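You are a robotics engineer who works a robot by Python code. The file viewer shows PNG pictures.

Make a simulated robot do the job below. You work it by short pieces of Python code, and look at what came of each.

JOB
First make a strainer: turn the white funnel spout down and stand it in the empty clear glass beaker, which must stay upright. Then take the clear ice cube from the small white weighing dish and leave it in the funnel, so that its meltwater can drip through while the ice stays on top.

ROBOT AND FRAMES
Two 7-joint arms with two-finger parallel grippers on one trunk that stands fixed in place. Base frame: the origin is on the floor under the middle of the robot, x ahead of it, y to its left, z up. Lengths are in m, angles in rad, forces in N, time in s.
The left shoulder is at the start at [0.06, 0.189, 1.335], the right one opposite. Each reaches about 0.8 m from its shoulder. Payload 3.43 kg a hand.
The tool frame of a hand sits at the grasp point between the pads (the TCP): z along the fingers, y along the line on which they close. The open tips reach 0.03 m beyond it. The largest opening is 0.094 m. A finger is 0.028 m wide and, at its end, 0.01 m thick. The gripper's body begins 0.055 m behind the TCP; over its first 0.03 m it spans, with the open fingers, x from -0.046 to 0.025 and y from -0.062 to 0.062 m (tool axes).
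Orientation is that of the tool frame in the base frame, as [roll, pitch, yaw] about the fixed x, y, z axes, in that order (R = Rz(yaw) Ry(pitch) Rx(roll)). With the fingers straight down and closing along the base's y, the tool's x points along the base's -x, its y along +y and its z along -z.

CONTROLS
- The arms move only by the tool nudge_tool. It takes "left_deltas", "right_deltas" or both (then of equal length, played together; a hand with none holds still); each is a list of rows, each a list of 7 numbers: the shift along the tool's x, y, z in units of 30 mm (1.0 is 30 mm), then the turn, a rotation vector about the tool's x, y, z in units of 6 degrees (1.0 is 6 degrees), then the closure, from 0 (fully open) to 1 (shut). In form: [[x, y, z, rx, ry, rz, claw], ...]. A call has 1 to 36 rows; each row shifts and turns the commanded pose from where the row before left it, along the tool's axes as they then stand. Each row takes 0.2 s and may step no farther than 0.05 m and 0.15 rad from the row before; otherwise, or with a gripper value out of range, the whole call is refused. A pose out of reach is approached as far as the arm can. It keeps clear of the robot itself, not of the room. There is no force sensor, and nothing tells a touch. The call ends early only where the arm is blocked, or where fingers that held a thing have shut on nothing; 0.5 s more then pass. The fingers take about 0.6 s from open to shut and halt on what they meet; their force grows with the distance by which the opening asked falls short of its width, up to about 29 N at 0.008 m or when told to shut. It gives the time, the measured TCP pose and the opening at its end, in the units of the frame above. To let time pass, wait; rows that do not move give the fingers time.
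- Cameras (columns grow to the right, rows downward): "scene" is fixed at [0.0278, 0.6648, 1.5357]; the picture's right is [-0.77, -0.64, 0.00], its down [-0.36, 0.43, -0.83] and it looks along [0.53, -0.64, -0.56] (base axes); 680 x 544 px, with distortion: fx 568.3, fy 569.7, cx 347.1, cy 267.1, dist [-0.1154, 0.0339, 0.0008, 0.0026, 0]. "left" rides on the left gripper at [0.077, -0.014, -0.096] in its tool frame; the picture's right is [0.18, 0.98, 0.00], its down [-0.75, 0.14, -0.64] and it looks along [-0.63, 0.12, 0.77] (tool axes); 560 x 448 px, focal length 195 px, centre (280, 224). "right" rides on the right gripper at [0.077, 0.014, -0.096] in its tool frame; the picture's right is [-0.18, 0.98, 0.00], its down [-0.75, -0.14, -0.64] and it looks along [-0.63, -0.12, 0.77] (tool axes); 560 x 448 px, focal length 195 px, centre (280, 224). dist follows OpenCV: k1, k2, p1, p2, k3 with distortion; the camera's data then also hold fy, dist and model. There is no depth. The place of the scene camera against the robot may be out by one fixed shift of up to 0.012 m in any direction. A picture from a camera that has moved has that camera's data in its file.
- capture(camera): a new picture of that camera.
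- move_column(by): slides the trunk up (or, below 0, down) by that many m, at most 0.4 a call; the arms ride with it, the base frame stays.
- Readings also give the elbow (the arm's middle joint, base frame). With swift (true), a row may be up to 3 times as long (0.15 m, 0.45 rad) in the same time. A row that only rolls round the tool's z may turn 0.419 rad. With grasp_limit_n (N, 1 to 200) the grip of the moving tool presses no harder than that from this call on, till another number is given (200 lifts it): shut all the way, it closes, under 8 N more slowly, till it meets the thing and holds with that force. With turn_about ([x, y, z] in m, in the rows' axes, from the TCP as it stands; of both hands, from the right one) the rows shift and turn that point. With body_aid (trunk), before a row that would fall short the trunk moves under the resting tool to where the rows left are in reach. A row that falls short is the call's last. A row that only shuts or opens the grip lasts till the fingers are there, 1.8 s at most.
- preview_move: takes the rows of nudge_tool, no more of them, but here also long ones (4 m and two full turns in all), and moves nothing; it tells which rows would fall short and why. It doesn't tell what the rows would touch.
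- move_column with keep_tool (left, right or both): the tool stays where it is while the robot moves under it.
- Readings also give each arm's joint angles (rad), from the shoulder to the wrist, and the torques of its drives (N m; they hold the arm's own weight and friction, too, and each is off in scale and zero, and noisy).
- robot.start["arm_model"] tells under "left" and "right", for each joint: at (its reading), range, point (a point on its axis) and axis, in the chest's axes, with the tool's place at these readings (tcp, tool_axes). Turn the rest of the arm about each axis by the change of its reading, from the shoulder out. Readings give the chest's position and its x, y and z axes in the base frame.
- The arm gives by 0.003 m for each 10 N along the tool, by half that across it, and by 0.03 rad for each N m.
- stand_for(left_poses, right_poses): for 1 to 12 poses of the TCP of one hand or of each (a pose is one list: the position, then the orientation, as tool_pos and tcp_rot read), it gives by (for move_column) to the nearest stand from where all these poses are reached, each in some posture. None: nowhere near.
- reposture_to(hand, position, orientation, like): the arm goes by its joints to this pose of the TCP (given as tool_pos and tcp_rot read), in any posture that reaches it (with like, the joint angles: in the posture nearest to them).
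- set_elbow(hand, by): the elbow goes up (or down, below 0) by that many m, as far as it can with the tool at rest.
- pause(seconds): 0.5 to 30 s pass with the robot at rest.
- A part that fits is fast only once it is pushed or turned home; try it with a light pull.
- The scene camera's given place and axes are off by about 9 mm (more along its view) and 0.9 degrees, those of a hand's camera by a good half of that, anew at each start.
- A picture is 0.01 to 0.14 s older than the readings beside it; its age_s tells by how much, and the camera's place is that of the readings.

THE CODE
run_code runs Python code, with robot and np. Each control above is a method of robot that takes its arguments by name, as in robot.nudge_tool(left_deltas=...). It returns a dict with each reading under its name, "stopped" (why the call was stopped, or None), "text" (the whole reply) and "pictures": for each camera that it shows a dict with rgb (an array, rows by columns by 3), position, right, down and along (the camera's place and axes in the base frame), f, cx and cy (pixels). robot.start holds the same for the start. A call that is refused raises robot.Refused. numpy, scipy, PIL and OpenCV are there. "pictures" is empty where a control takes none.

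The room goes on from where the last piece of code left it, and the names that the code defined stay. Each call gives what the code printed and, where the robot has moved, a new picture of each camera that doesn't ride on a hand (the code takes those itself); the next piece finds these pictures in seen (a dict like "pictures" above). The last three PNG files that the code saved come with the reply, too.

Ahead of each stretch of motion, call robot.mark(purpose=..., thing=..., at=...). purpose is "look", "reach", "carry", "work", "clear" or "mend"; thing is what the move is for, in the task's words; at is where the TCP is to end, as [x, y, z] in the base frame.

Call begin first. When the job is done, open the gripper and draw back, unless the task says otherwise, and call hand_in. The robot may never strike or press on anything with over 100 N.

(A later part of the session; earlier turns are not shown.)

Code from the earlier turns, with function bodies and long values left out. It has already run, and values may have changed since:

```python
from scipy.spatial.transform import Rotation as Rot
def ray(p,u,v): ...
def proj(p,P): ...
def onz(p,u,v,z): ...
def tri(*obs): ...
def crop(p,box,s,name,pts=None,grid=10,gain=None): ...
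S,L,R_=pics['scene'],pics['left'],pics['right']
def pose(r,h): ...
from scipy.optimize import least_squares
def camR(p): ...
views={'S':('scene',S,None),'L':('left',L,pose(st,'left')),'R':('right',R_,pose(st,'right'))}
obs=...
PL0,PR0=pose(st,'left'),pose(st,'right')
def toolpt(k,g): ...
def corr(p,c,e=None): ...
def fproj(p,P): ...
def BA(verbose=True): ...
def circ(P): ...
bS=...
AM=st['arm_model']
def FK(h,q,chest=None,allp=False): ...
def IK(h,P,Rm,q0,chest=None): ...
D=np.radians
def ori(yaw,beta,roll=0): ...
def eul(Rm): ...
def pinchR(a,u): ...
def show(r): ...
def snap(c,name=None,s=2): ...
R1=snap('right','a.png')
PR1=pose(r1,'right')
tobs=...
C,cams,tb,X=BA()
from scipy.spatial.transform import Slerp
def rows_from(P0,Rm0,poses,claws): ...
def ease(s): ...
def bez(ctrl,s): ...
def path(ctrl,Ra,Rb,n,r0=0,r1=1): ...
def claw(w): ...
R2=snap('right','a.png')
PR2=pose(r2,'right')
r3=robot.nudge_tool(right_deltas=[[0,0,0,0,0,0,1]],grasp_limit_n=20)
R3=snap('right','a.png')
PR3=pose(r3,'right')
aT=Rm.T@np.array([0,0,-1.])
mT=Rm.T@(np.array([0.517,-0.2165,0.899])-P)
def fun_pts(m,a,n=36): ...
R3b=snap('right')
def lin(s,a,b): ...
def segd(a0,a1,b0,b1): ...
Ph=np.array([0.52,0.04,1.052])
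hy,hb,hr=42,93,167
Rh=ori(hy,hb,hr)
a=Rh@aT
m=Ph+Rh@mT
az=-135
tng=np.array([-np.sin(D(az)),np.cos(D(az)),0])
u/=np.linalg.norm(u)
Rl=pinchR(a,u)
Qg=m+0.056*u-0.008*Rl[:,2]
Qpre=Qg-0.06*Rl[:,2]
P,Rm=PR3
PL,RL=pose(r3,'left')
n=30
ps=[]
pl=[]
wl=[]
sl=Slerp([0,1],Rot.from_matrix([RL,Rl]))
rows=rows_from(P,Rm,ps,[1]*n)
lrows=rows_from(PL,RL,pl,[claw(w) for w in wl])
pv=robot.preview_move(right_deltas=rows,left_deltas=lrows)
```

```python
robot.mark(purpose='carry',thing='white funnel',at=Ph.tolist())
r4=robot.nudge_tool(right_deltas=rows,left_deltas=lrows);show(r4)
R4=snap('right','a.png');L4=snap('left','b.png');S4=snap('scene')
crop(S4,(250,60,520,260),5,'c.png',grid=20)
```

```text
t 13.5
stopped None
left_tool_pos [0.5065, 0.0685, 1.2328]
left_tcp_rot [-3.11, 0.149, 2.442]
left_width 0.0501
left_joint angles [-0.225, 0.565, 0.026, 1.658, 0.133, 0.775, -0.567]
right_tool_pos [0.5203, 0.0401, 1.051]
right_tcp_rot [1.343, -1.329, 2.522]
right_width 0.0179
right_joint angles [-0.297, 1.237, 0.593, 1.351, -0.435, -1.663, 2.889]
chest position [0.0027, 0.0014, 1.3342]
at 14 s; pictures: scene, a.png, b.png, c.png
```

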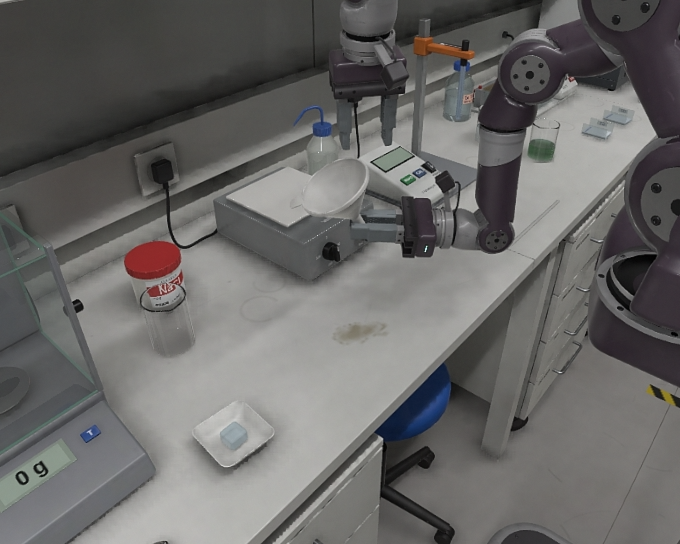

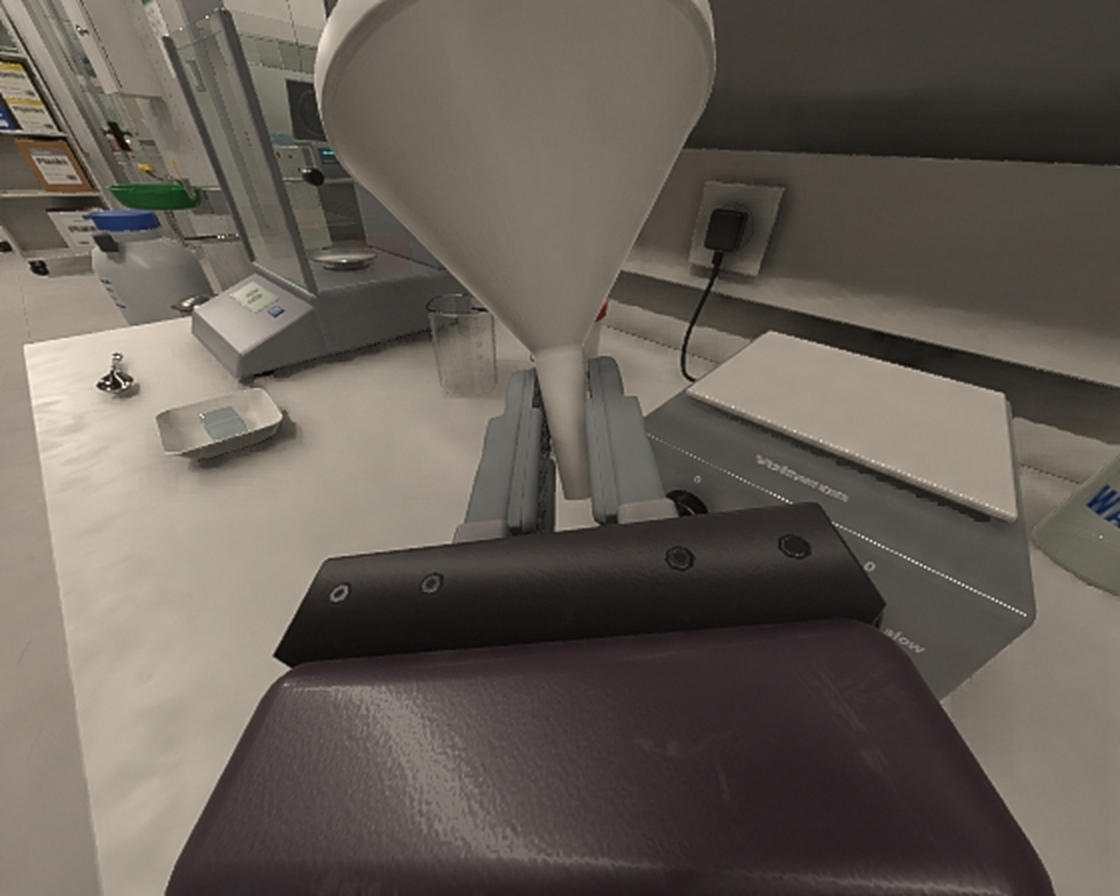

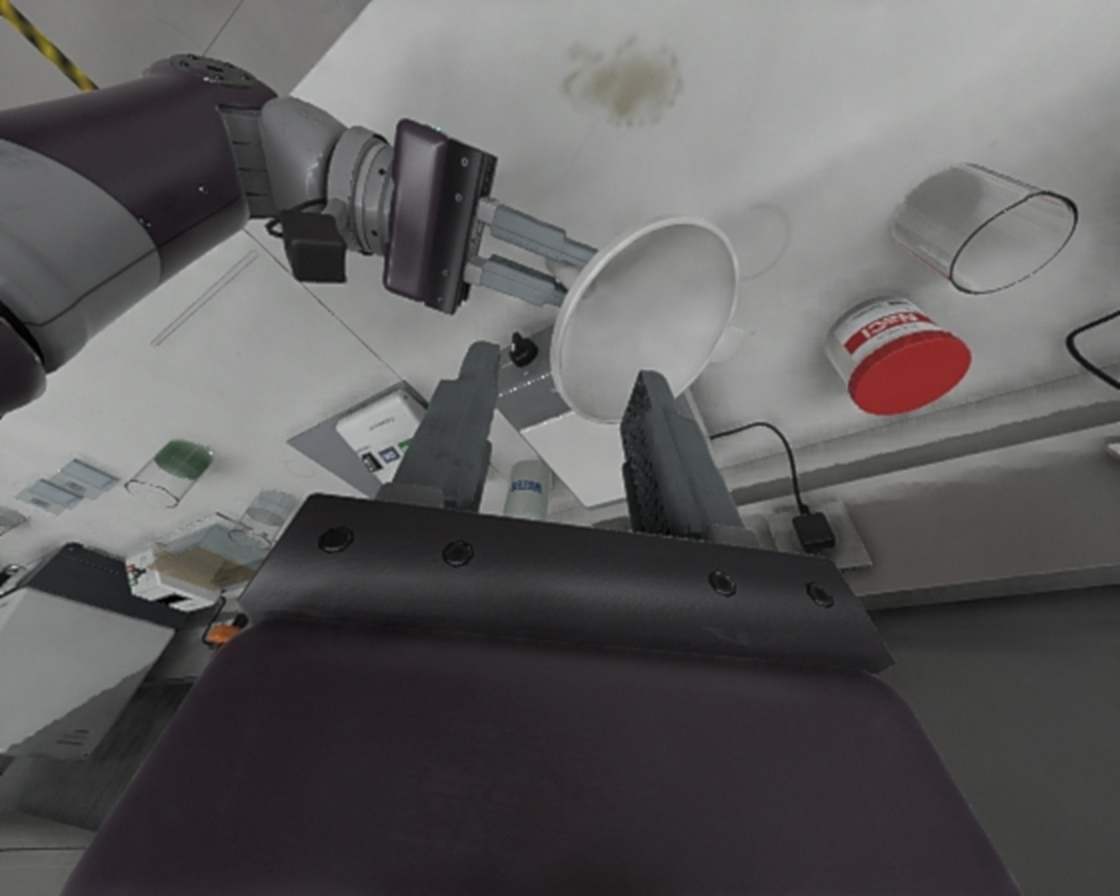

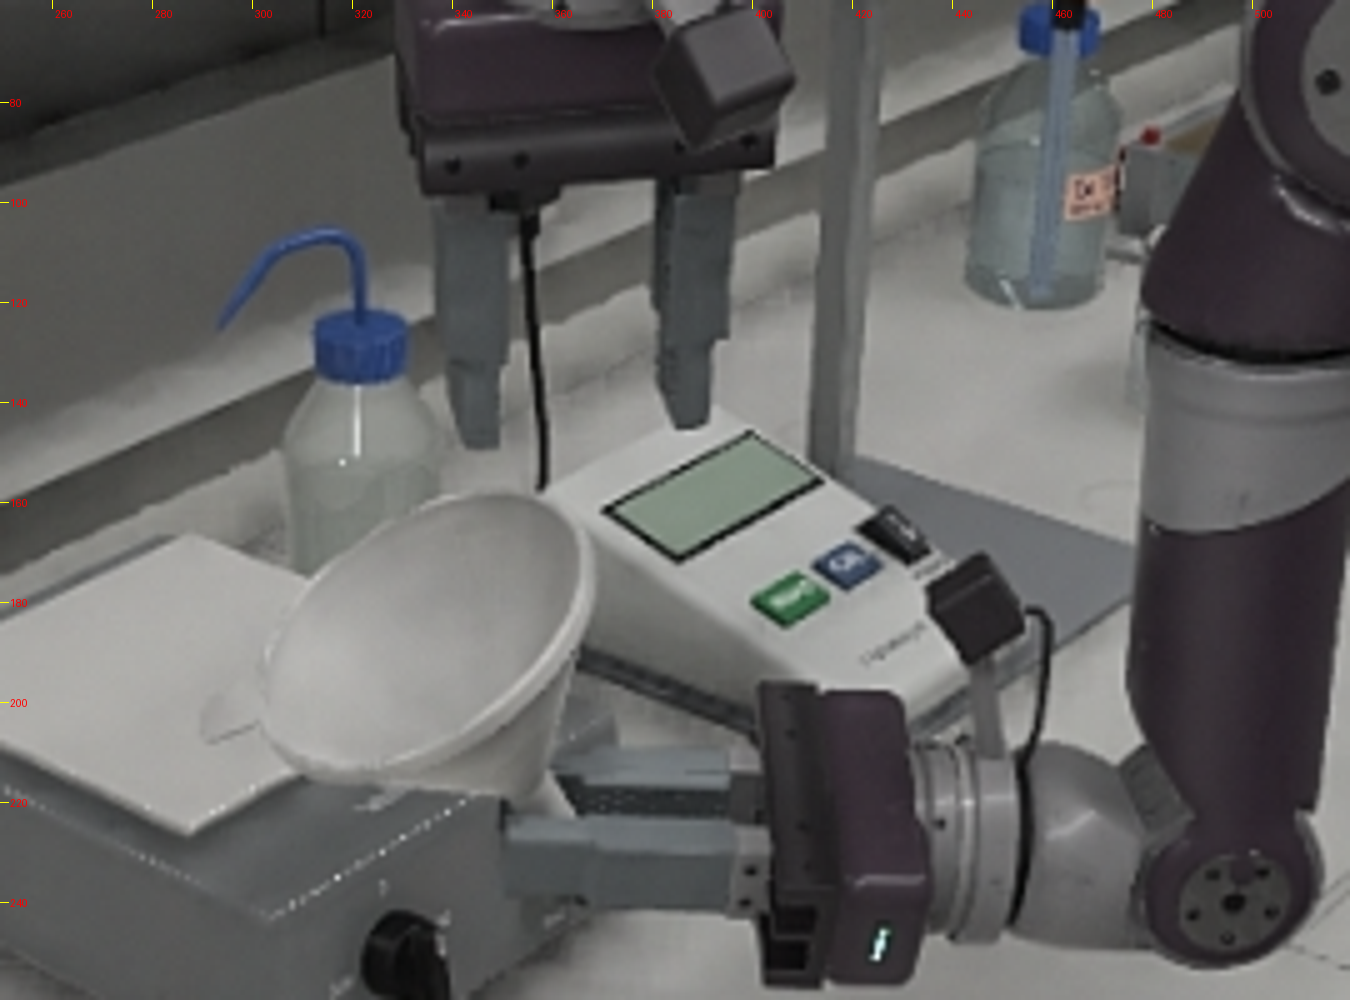

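```python
PR4,PL4=pose(r4,'right'),pose(r4,'left')
mT2=mT.copy();mT2[1]=0;print(mT,aT)
m=PR4[0]+PR4[1]@mT2;a=PR4[1]@aT
F=fun_pts(m,a)
cL=corr(L4,C['left']);cR=corr(R4,C['right'])
crop(L4,(200,60,400,230),7,'a.png',pts=fproj(cL,F[:36]))
crop(L4,(380,60,560,300),6,'b.png')
crop(R4,(60,70,400,250),4,'c.png',grid=20)
```

```text
[ 0.0855 -0.0005  0.0612] [ 0.8644 -0.0008  0.5028]
at 14 s; pictures: a.png, b.png, c.png
```

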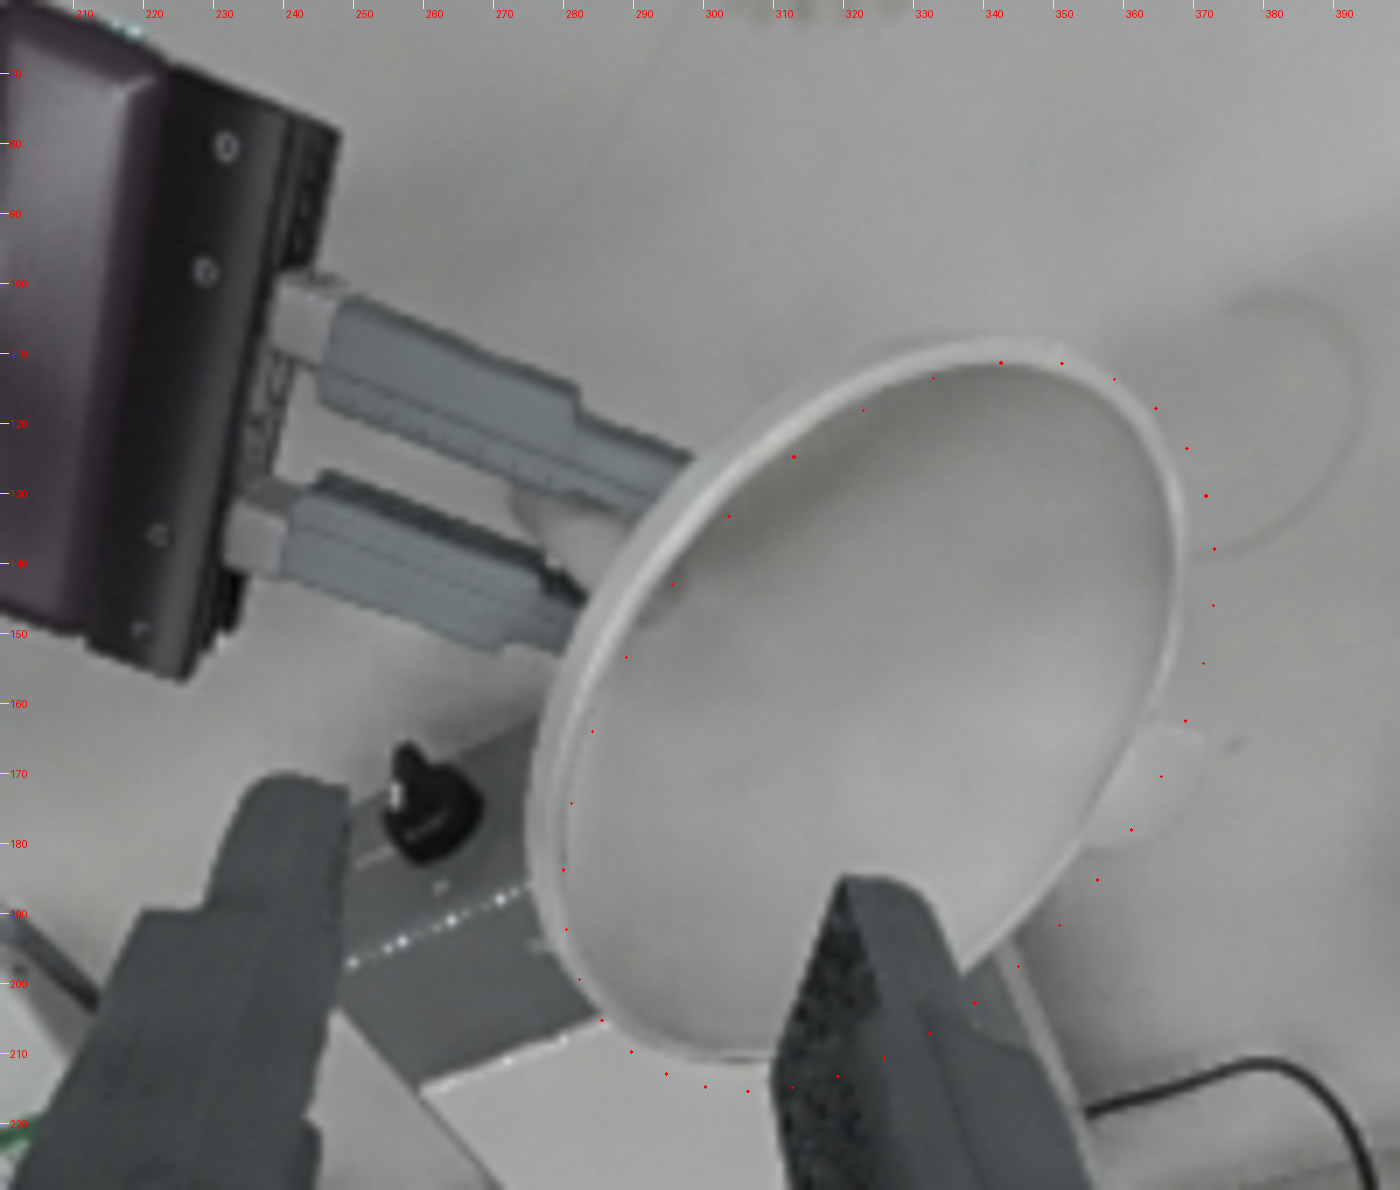

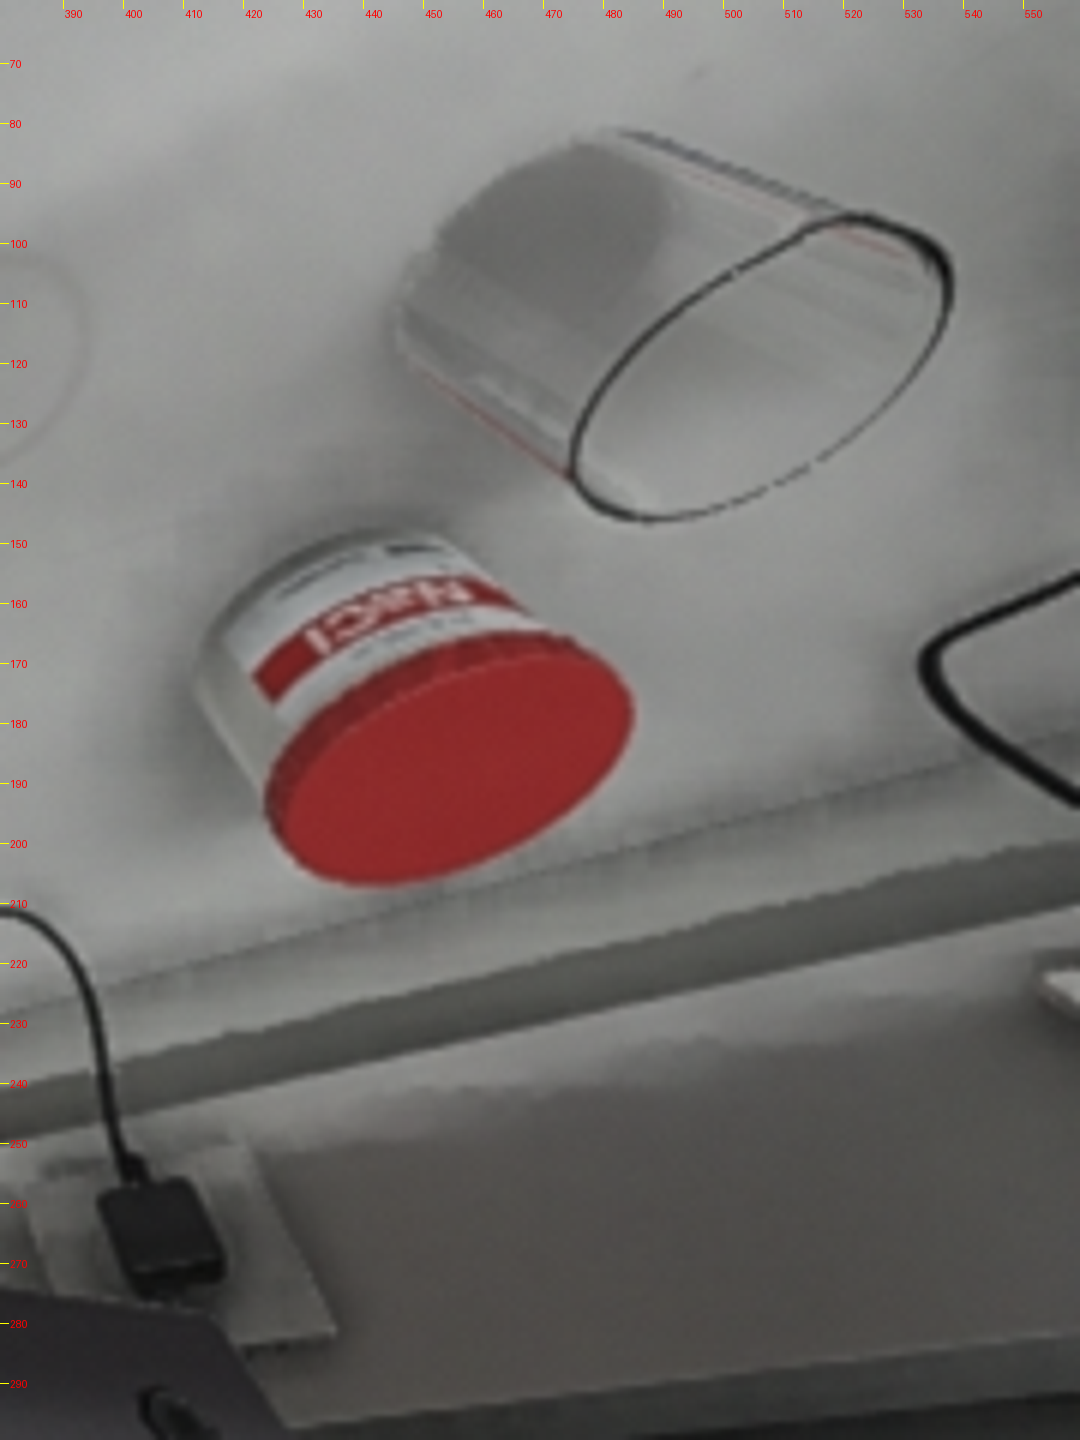

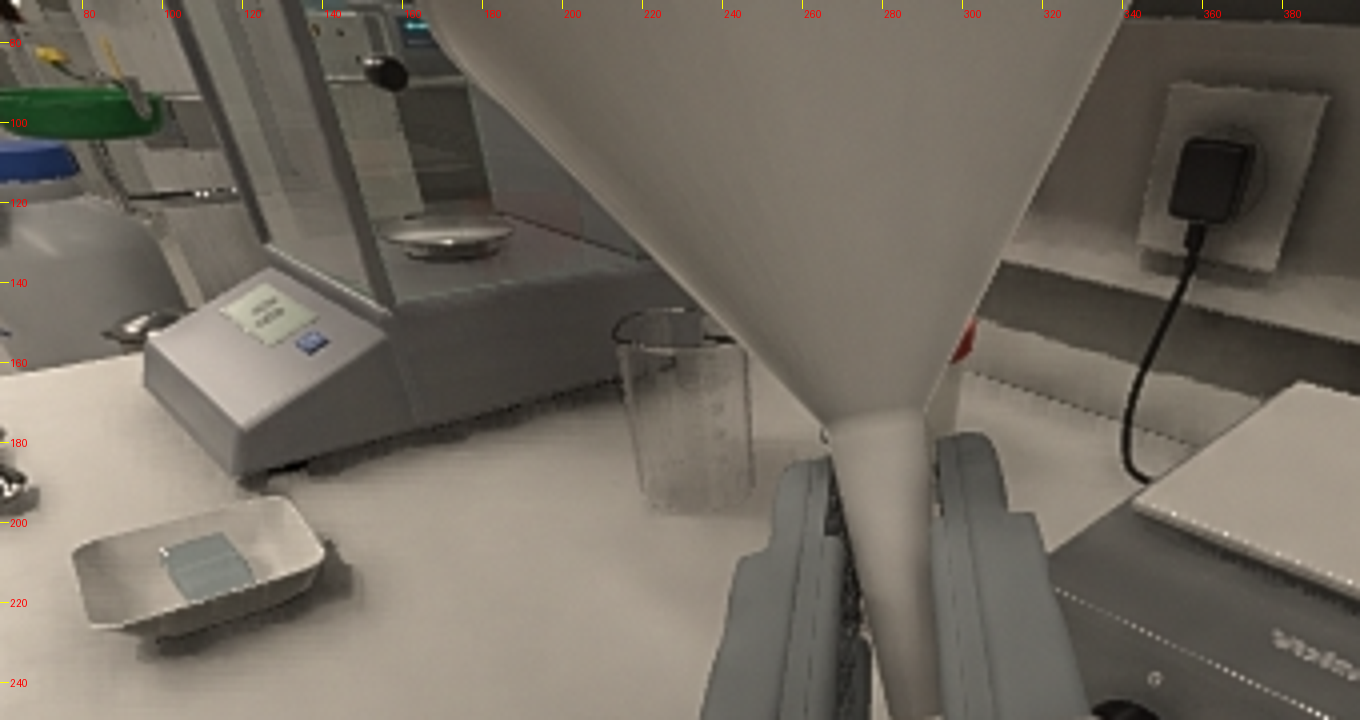

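```python
views['L4']=('left',L4,PL4);views['R4']=('right',R4,PR4);views['R2']=('right',R2,PR2)
for n,uv in dict(so1=(435.5,281.8),rod2=(127.5,126.5),mat=(143.5,220),mat2=(201,190),wp=(260,215)).items(): obs[n]['L4']=uv
obs['T_spot']=dict(S=(229,281),L4=(376,166))
for n,uv in dict(so1=(352,90.5),so2=(391.8,93.2),wp=(343,196),bT=(137.3,155),bc=(120.5,176.5),ice=(111.5,212)).items(): obs[n]['R4']=uv
obs['tip1']['R2']=(292.7,248);obs['neck1']['R2']=(282,174.5);obs['sg']['R2']=(214.5,180.5);obs['hp_b']['R2']=(507,92)
obs['sg']['S']=(407.5,178.7);obs['sb']['S']=(418.9,171.9)
tobs+=[('L4',PR4,'s0',(231.8,80.5)),('L4',PR4,'s1',(228.9,98.4)),('L4',PR4,'s2',(222,135.8)),('L4',PR4,'s3',(219.5,149.3)),('S',PL4,'s3',(340.1,92.5)),('S',PL4,'s2',(353.7,91.3)),('S',PL4,'s0',(399.3,87.7))]
for v,PP,src in (('L4',PL4,'L'),('R4',PR4,'R'),('R1',PR1,'R'),('R2',PR2,'R')):
    tobs+=[(v,PP,k,uv) for vv,_,k,uv in list(tobs)[:8] if vv==src]
C,cams,tb,X=BA()
for nm,p,PP in (('L4',L4,PL4),('L',L,PL0),('R4',R4,PR4),('R2',R2,PR2),('R3',R3,PR3),('R1',R1,PR1),('R',R_,PR0)): print(nm,PP[1].T@(p['position']-PP[0]),PP[1].T@p['along'])
def fitcirc(data,m0,a0,r0,fixr=None,fixa=False):
    e1=np.cross(a0,[0.1,1,0.03]);e1/=np.linalg.norm(e1);e2=np.cross(a0,e1)
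    def un(x):
        a=a0+x[3]*e1+x[4]*e2;return x[:3],a/np.linalg.norm(a),x[5]
    def f(x):
        m,a,r=un(x);out=[]
        f1=np.cross(a,[0.1,1,0.03]);f1/=np.linalg.norm(f1);f2=np.cross(a,f1);th=np.linspace(0,2*np.pi,721)
        Pc=m+r*(np.outer(np.cos(th),f1)+np.outer(np.sin(th),f2))
        for c,pts in data:
            uv=fproj(c,Pc)
            for p in pts:
                i=np.argmin(((uv[:-1]-p)**2).sum(1));t=uv[i+1]-uv[i];t/=np.linalg.norm(t);d=p-uv[i];out.append(t[0]*d[1]-t[1]*d[0])
        if fixr: out.append((r-fixr)/0.0003)
        if fixa: out+=[x[3]*1e4,x[4]*1e4]
        return np.array(out)
    s=least_squares(f,np.r_[m0,0,0,r0],x_scale=0.01,diff_step=None);print('rms',np.sqrt(np.mean(s.fun**2)).round(2));return un(s.x)
rimL=[(277.3,180),(280,163),(288,144.5),(300,128),(318,114),(330,109.3),(342,107.8),(355,110.5),(365,120),(369,135),(367.7,150),(363,163.5),(355,179.5),(345,191),(338,198),(305,211.3),(295,210.5),(285,205),(279,194)]
rimS=[(302,195),(306,183),(316,172),(330,163),(345,158),(356,158.3),(364,163),(366.3,173),(361,186),(350,198),(335,208),(320,212.5),(308,210),(303,203)]
mf,af,rf=fitcirc([(cams['L4'],rimL),(cams['S'],rimS)],m,a,0.057);print(mf,af,rf,'pred',m,a)
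bL=[(475,137),(478,127),(488,114.5),(500,106),(537.5,109),(534,118),(525,128.5),(512,138),(498,144.3),(487,146),(478,143)]
print(fitcirc([(cams['L4'],bL),(cams['S'],bS),(cams['R4'],[(213,153),(217,149),(228,147),(225,156.3),(240,154)])],np.array([0.692,0.332,0.992]),np.array([0,0,1.]),0.035,fixa=True))
print(X['ice'])
```

```text
wp L4 [ 69.8 -25.7]
f+- L [ 1.2 -0.2]
o++ L [-1.2 -0.5]
o-+ L [-1.2 -0.5]
s0 L4 [-0.5  1.6]
s1 L4 [-0.6  1.3]
s0 S [-1.4  0.4]
cost 165.74085481322197 C {'scene': array([-0.0055,  0.0023,  0.0073, -0.0241, -0.0099, -0.0036]), 'left': array([-0.0022,  0.0016, -0.0021,  0.001 , -0.0044, -0.0044]), 'right': array([-0.0025, -0.0003, -0.0059, -0.0047,  0.0003,  0.0002])} g [ 0.0247 -0.0643  0.0387  0.0212  0.0134  0.0294] t [ 0.9005  0.3411  0.0014 -0.2662  0.0005] sd table 0.0011
L4 [ 0.0769 -0.0137 -0.0962] [-0.631   0.1195  0.7665]
L [ 0.0765 -0.0115 -0.0966] [-0.6325  0.1201  0.7651]
R4 [ 0.0752  0.012  -0.0989] [-0.6298 -0.119   0.7676]
R2 [ 0.0763  0.0142 -0.0954] [-0.6332 -0.1188  0.7648]
R3 [ 0.0768  0.0141 -0.0971] [-0.6316 -0.1182  0.7662]
R1 [ 0.0771  0.0137 -0.0963] [-0.6308 -0.1167  0.7671]
R [ 0.0777  0.0159 -0.097 ] [-0.6312 -0.1186  0.7664]
rms 0.53
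[0.5453 0.0926 1.1372] [0.2116 0.4486 0.8683] 0.05593814365207522 pred [0.5492 0.0928 1.1373] [0.2051 0.4555 0.8663]
rms 0.54
(array([0.6867, 0.3324, 0.9953]), array([-0.,  0.,  1.]), np.float64(0.034564797253503185))
[0.4616 0.3977 0.9135]
at 14 s; pictures: none, as the robot has not moved
```

```python
del obs['wp']['L4']
C,cams,tb,X=BA(False)
mf,af,rf=fitcirc([(cams['L4'],rimL),(cams['S'],rimS)],m,a,0.057,fixr=0.0563);print(mf,af,rf)
Bk,_,rb=fitcirc([(cams['L4'],bL),(cams['S'],bS),(cams['R4'],[(213,153),(217,149),(228,147),(225,156.3),(240,154)])],np.array([0.692,0.332,0.992]),np.array([0,0,1.]),0.035,fixa=True);print(Bk,rb,X['tip1'],X['neck1'])
AL=D(29)
az=-135;tng=np.array([-np.sin(D(az)),np.cos(D(az)),0]);u=np.cross(tng,af);u/=np.linalg.norm(u)
Rl=pinchR(af,u);Qg=mf+0.0562*u-0.007*Rl[:,2]
P,Rm=PL4
print(Qg,Rm.T@(Qg-P),Rot.from_matrix(Rm.T@Rl).as_rotvec(degrees=True))
ps=path([P,Qg-0.03*Rl[:,2],Qg],Rm,Rl,7,0,.7)
rows=rows_from(P,Rm,ps,[claw(w) for w in np.linspace(.047,.03,7)])
robot.mark(purpose='reach',thing='white funnel',at=Qg.tolist())
r5=robot.nudge_tool(left_deltas=rows);show(r5)
R5=snap('right');L5=snap('left');S5=snap('scene')
crop(L5,(170,90,440,300),5,'a.png')
crop(S5,(280,90,440,260),7,'c.png',grid=20)
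```

```text
cost 30.469431498654025 C {'scene': array([-0.0055,  0.0024,  0.0074, -0.024 , -0.01  , -0.0035]), 'left': array([-0.0022,  0.0015, -0.0019,  0.0004, -0.0048, -0.0042]), 'right': array([-0.0025, -0.0004, -0.0057, -0.0047,  0.0003,  0.0001])} g [ 0.0247 -0.0642  0.0386  0.0212  0.0134  0.0295] t [ 0.9004  0.3412  0.0014 -0.2662  0.0003] sd table 0.0011
rms 0.54
[0.5459 0.0922 1.1367] [0.2145 0.4485 0.8677] 0.05619081699643619
rms 0.54
[0.6873 0.3321 0.995 ] 0.034613712417687195 [ 0.5157 -0.2145  1.0247] [ 0.5156 -0.2139  0.9721]
[0.5102 0.0579 1.1703] [-0.0003 -0.0038  0.0634] [-2.0407  0.171   0.35  ]
t 15.4
stopped None
left_tool_pos [0.5109, 0.0581, 1.1711]
left_tcp_rot [3.13, 0.148, 2.434]
left_width 0.0297
left_joint angles [-0.265, 0.656, 0.094, 1.656, 0.093, 0.595, -0.513]
right_tool_pos [0.5203, 0.04, 1.051]
right_tcp_rot [1.343, -1.329, 2.522]
right_width 0.0179
right_joint angles [-0.297, 1.237, 0.593, 1.353, -0.435, -1.663, 2.889]
chest position [0.0029, 0.0013, 1.3342]
at 15 s; pictures: scene, a.png, c.png
```

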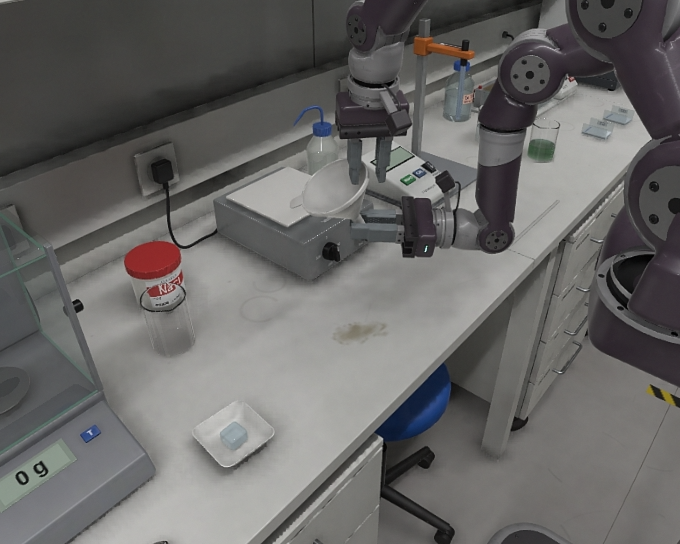

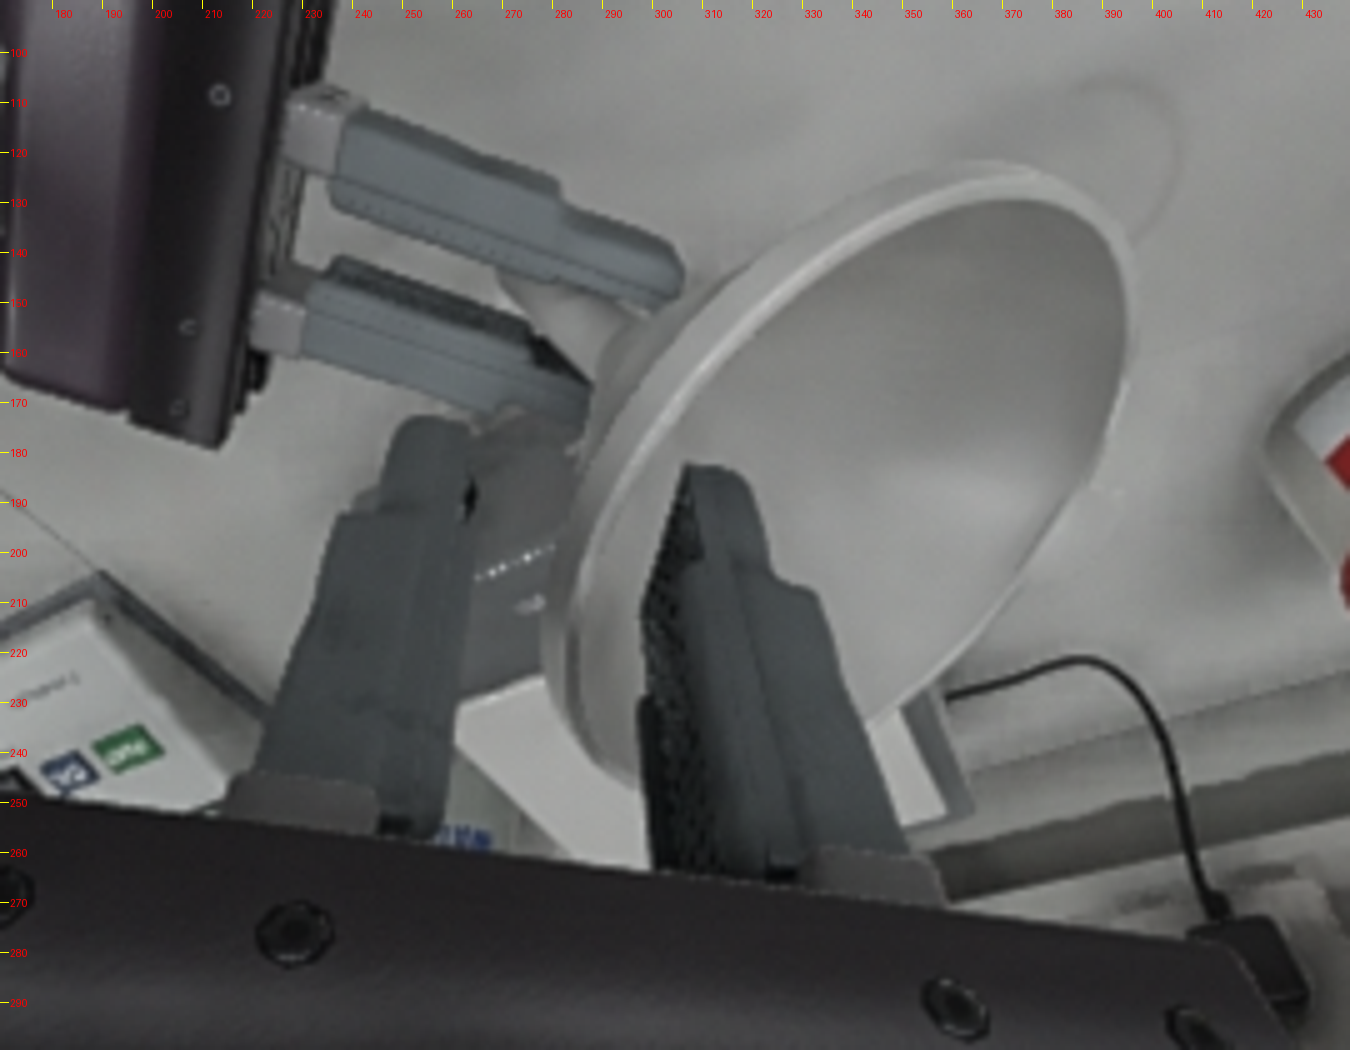

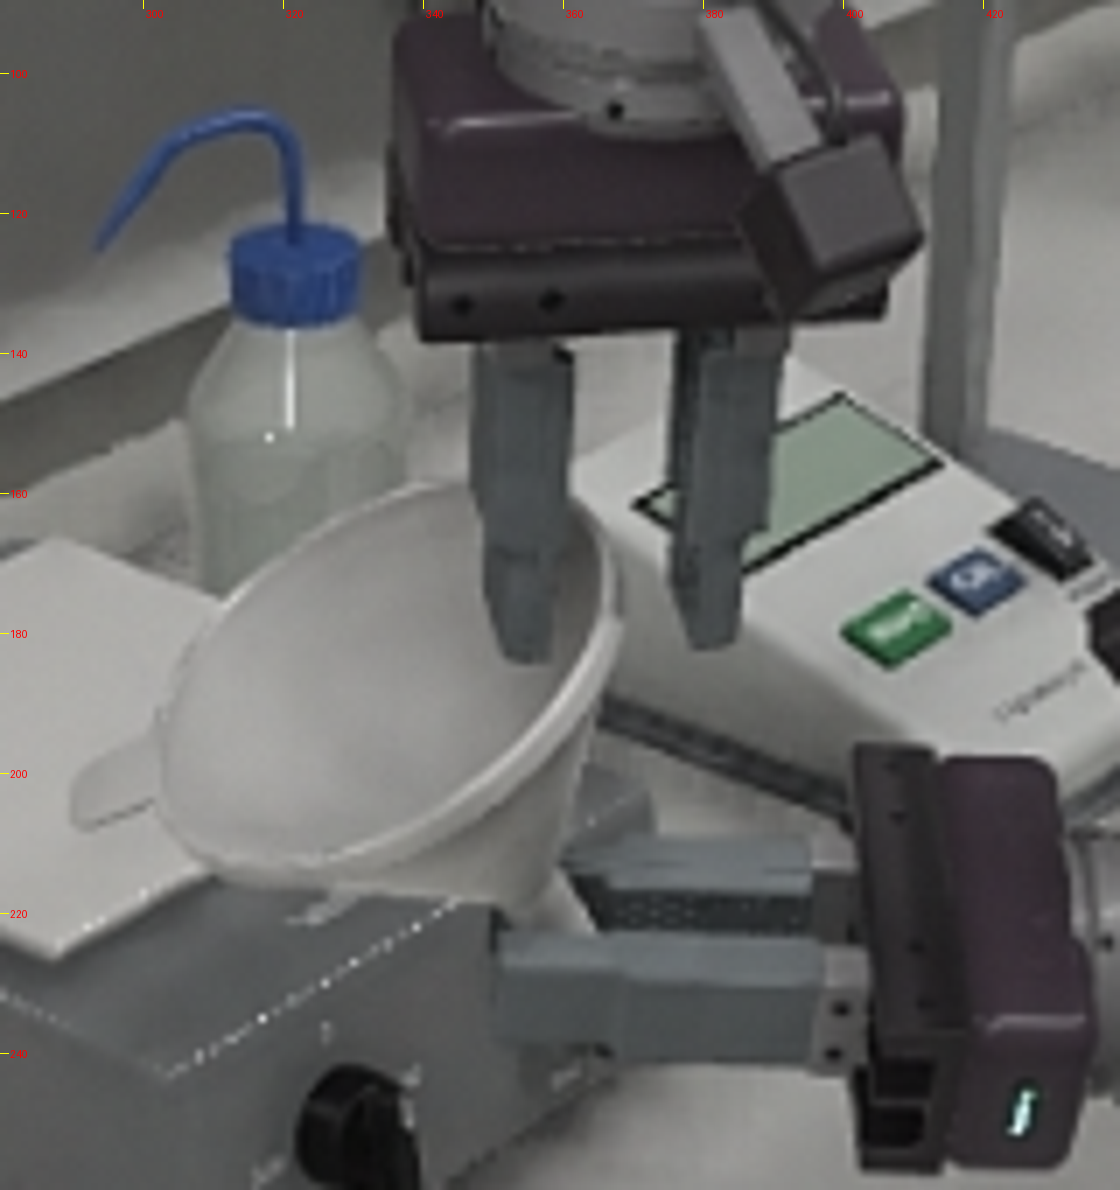

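```python
r6=robot.nudge_tool(left_deltas=[[0,0,0,0,0,0,1]],grasp_limit_n=20);show(r6)
R6=snap('right','b.png');L6=snap('left');S6=snap('scene')
crop(L6,(170,90,440,300),5,'a.png')
crop(S6,(280,90,440,260),7,'c.png',grid=20)
```

```text
t 16.5
stopped None
left_tool_pos [0.5109, 0.0584, 1.1712]
left_tcp_rot [3.135, 0.147, 2.438]
left_width 0.0081
left_joint angles [-0.264, 0.658, 0.094, 1.653, 0.098, 0.602, -0.517]
right_tool_pos [0.5202, 0.04, 1.0511]
right_tcp_rot [1.333, -1.33, 2.532]
right_width 0.0179
right_joint angles [-0.297, 1.237, 0.593, 1.351, -0.433, -1.667, 2.889]
chest position [0.0028, 0.0014, 1.3342]
at 17 s; pictures: scene, b.png, a.png, c.png
```

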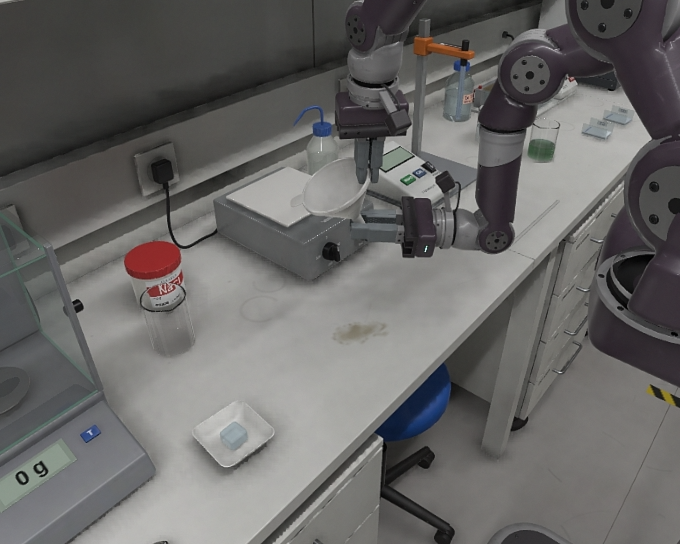

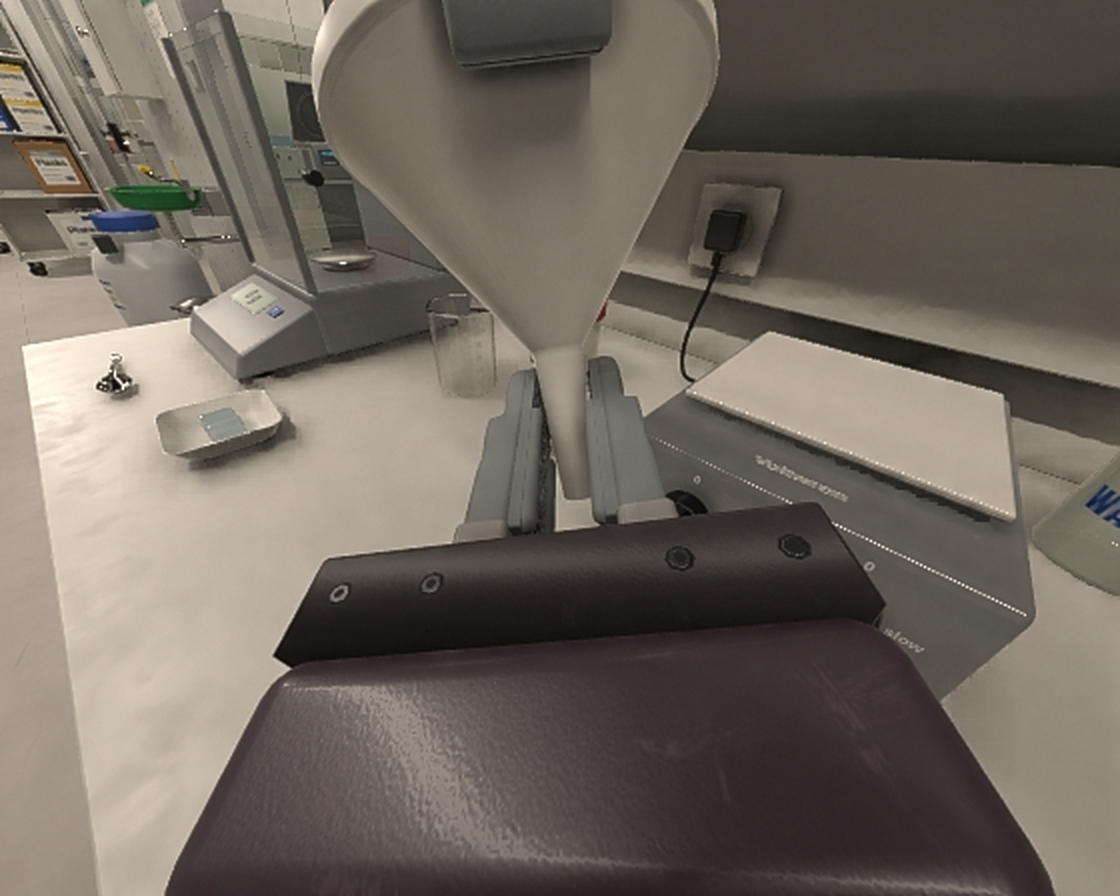

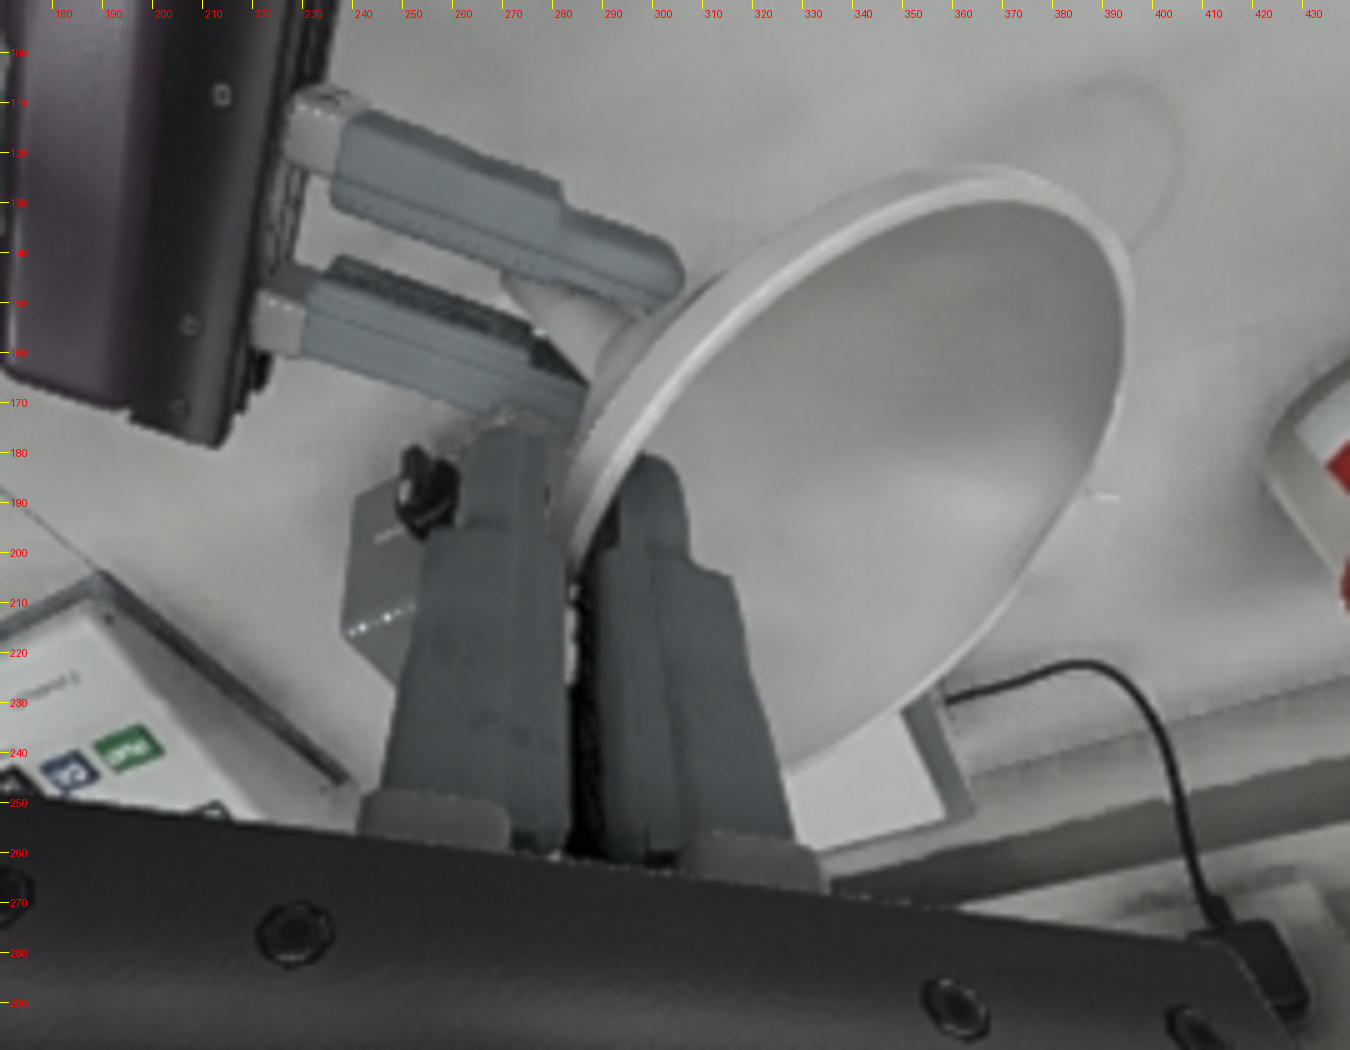

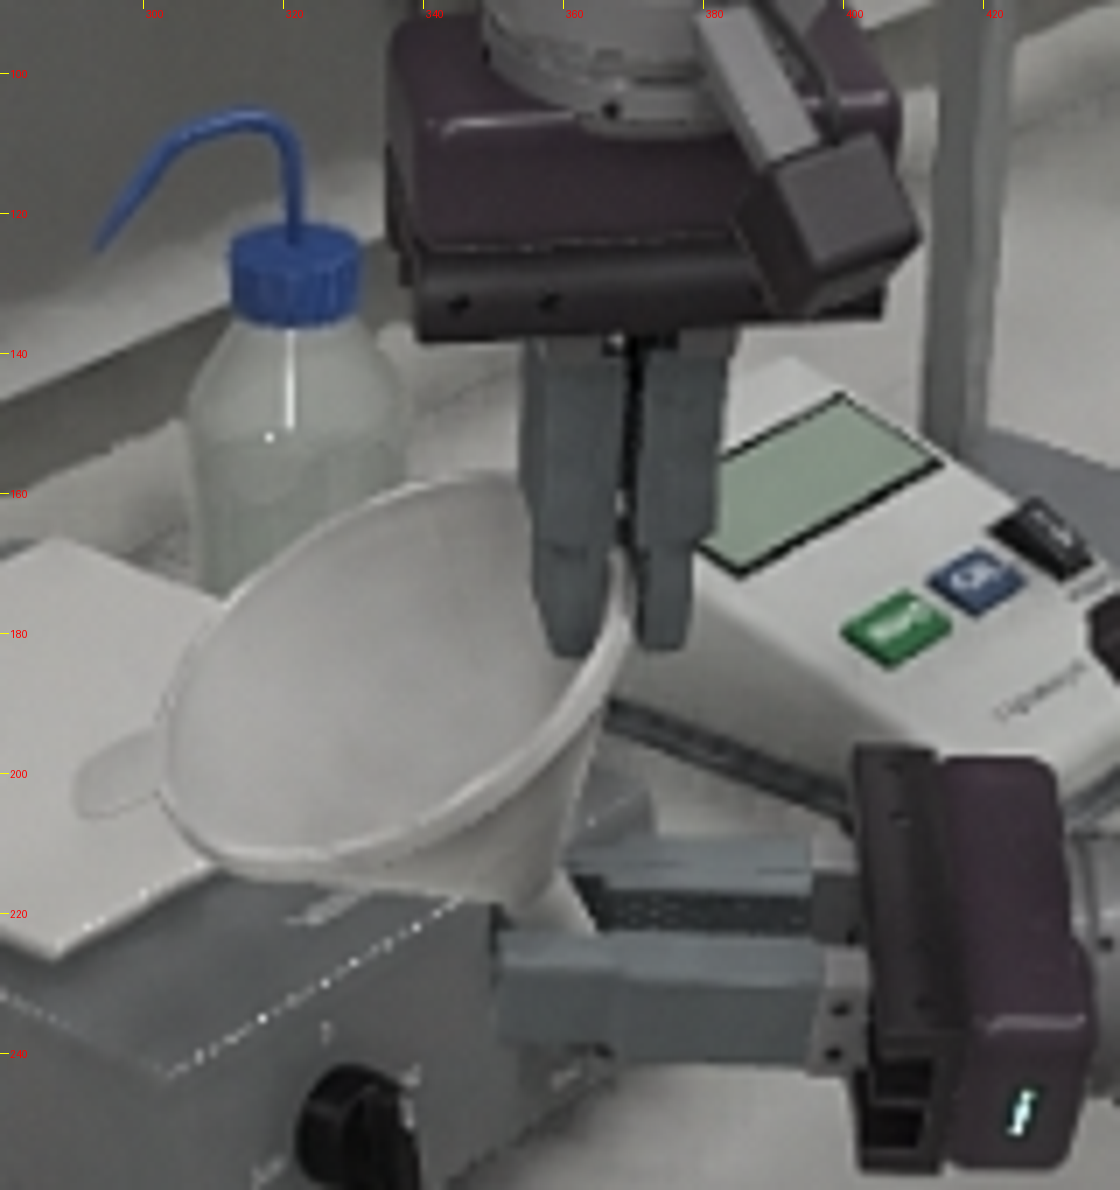

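```python
P,Rm=pose(r6,'right')
Pb=P-0.085*Rm[:,2]+[0,0,0.004]
ps=[(P,Rm),(P,Rm)]+path([P,Pb],Rm,Rm,6)
rows=rows_from(P,Rm,ps,[claw(w) for w in (.032,.05,.07,.085,.094,.094,.094,.094)])
pv=robot.preview_move(right_deltas=rows);print(pv['text'])
if 'every row' in pv['text']:
    robot.mark(purpose='clear',thing='white funnel',at=Pb.tolist())
    r7=robot.nudge_tool(right_deltas=rows);show(r7)
    R7=snap('right');L7=snap('left');S7=snap('scene')
    crop(L7,(170,90,440,300),5,'a.png')
    crop(R7,(170,10,380,230),5,'b.png')
    crop(S7,(280,110,440,280),7,'c.png',grid=10)
```

```text
every row is in reach
t 18.9
stopped None
left_tool_pos [0.5109, 0.058, 1.1711]
left_tcp_rot [3.134, 0.145, 2.436]
left_width 0.0078
left_joint angles [-0.264, 0.658, 0.094, 1.651, 0.094, 0.602, -0.517]
right_tool_pos [0.4561, -0.0157, 1.0508]
right_tcp_rot [1.347, -1.334, 2.519]
right_width 0.0939
right_joint angles [-0.145, 1.169, 0.744, 1.503, -0.611, -1.852, 2.752]
chest position [0.0027, -0.001, 1.3345]
at 19 s; pictures: scene, a.png, b.png, c.png
```

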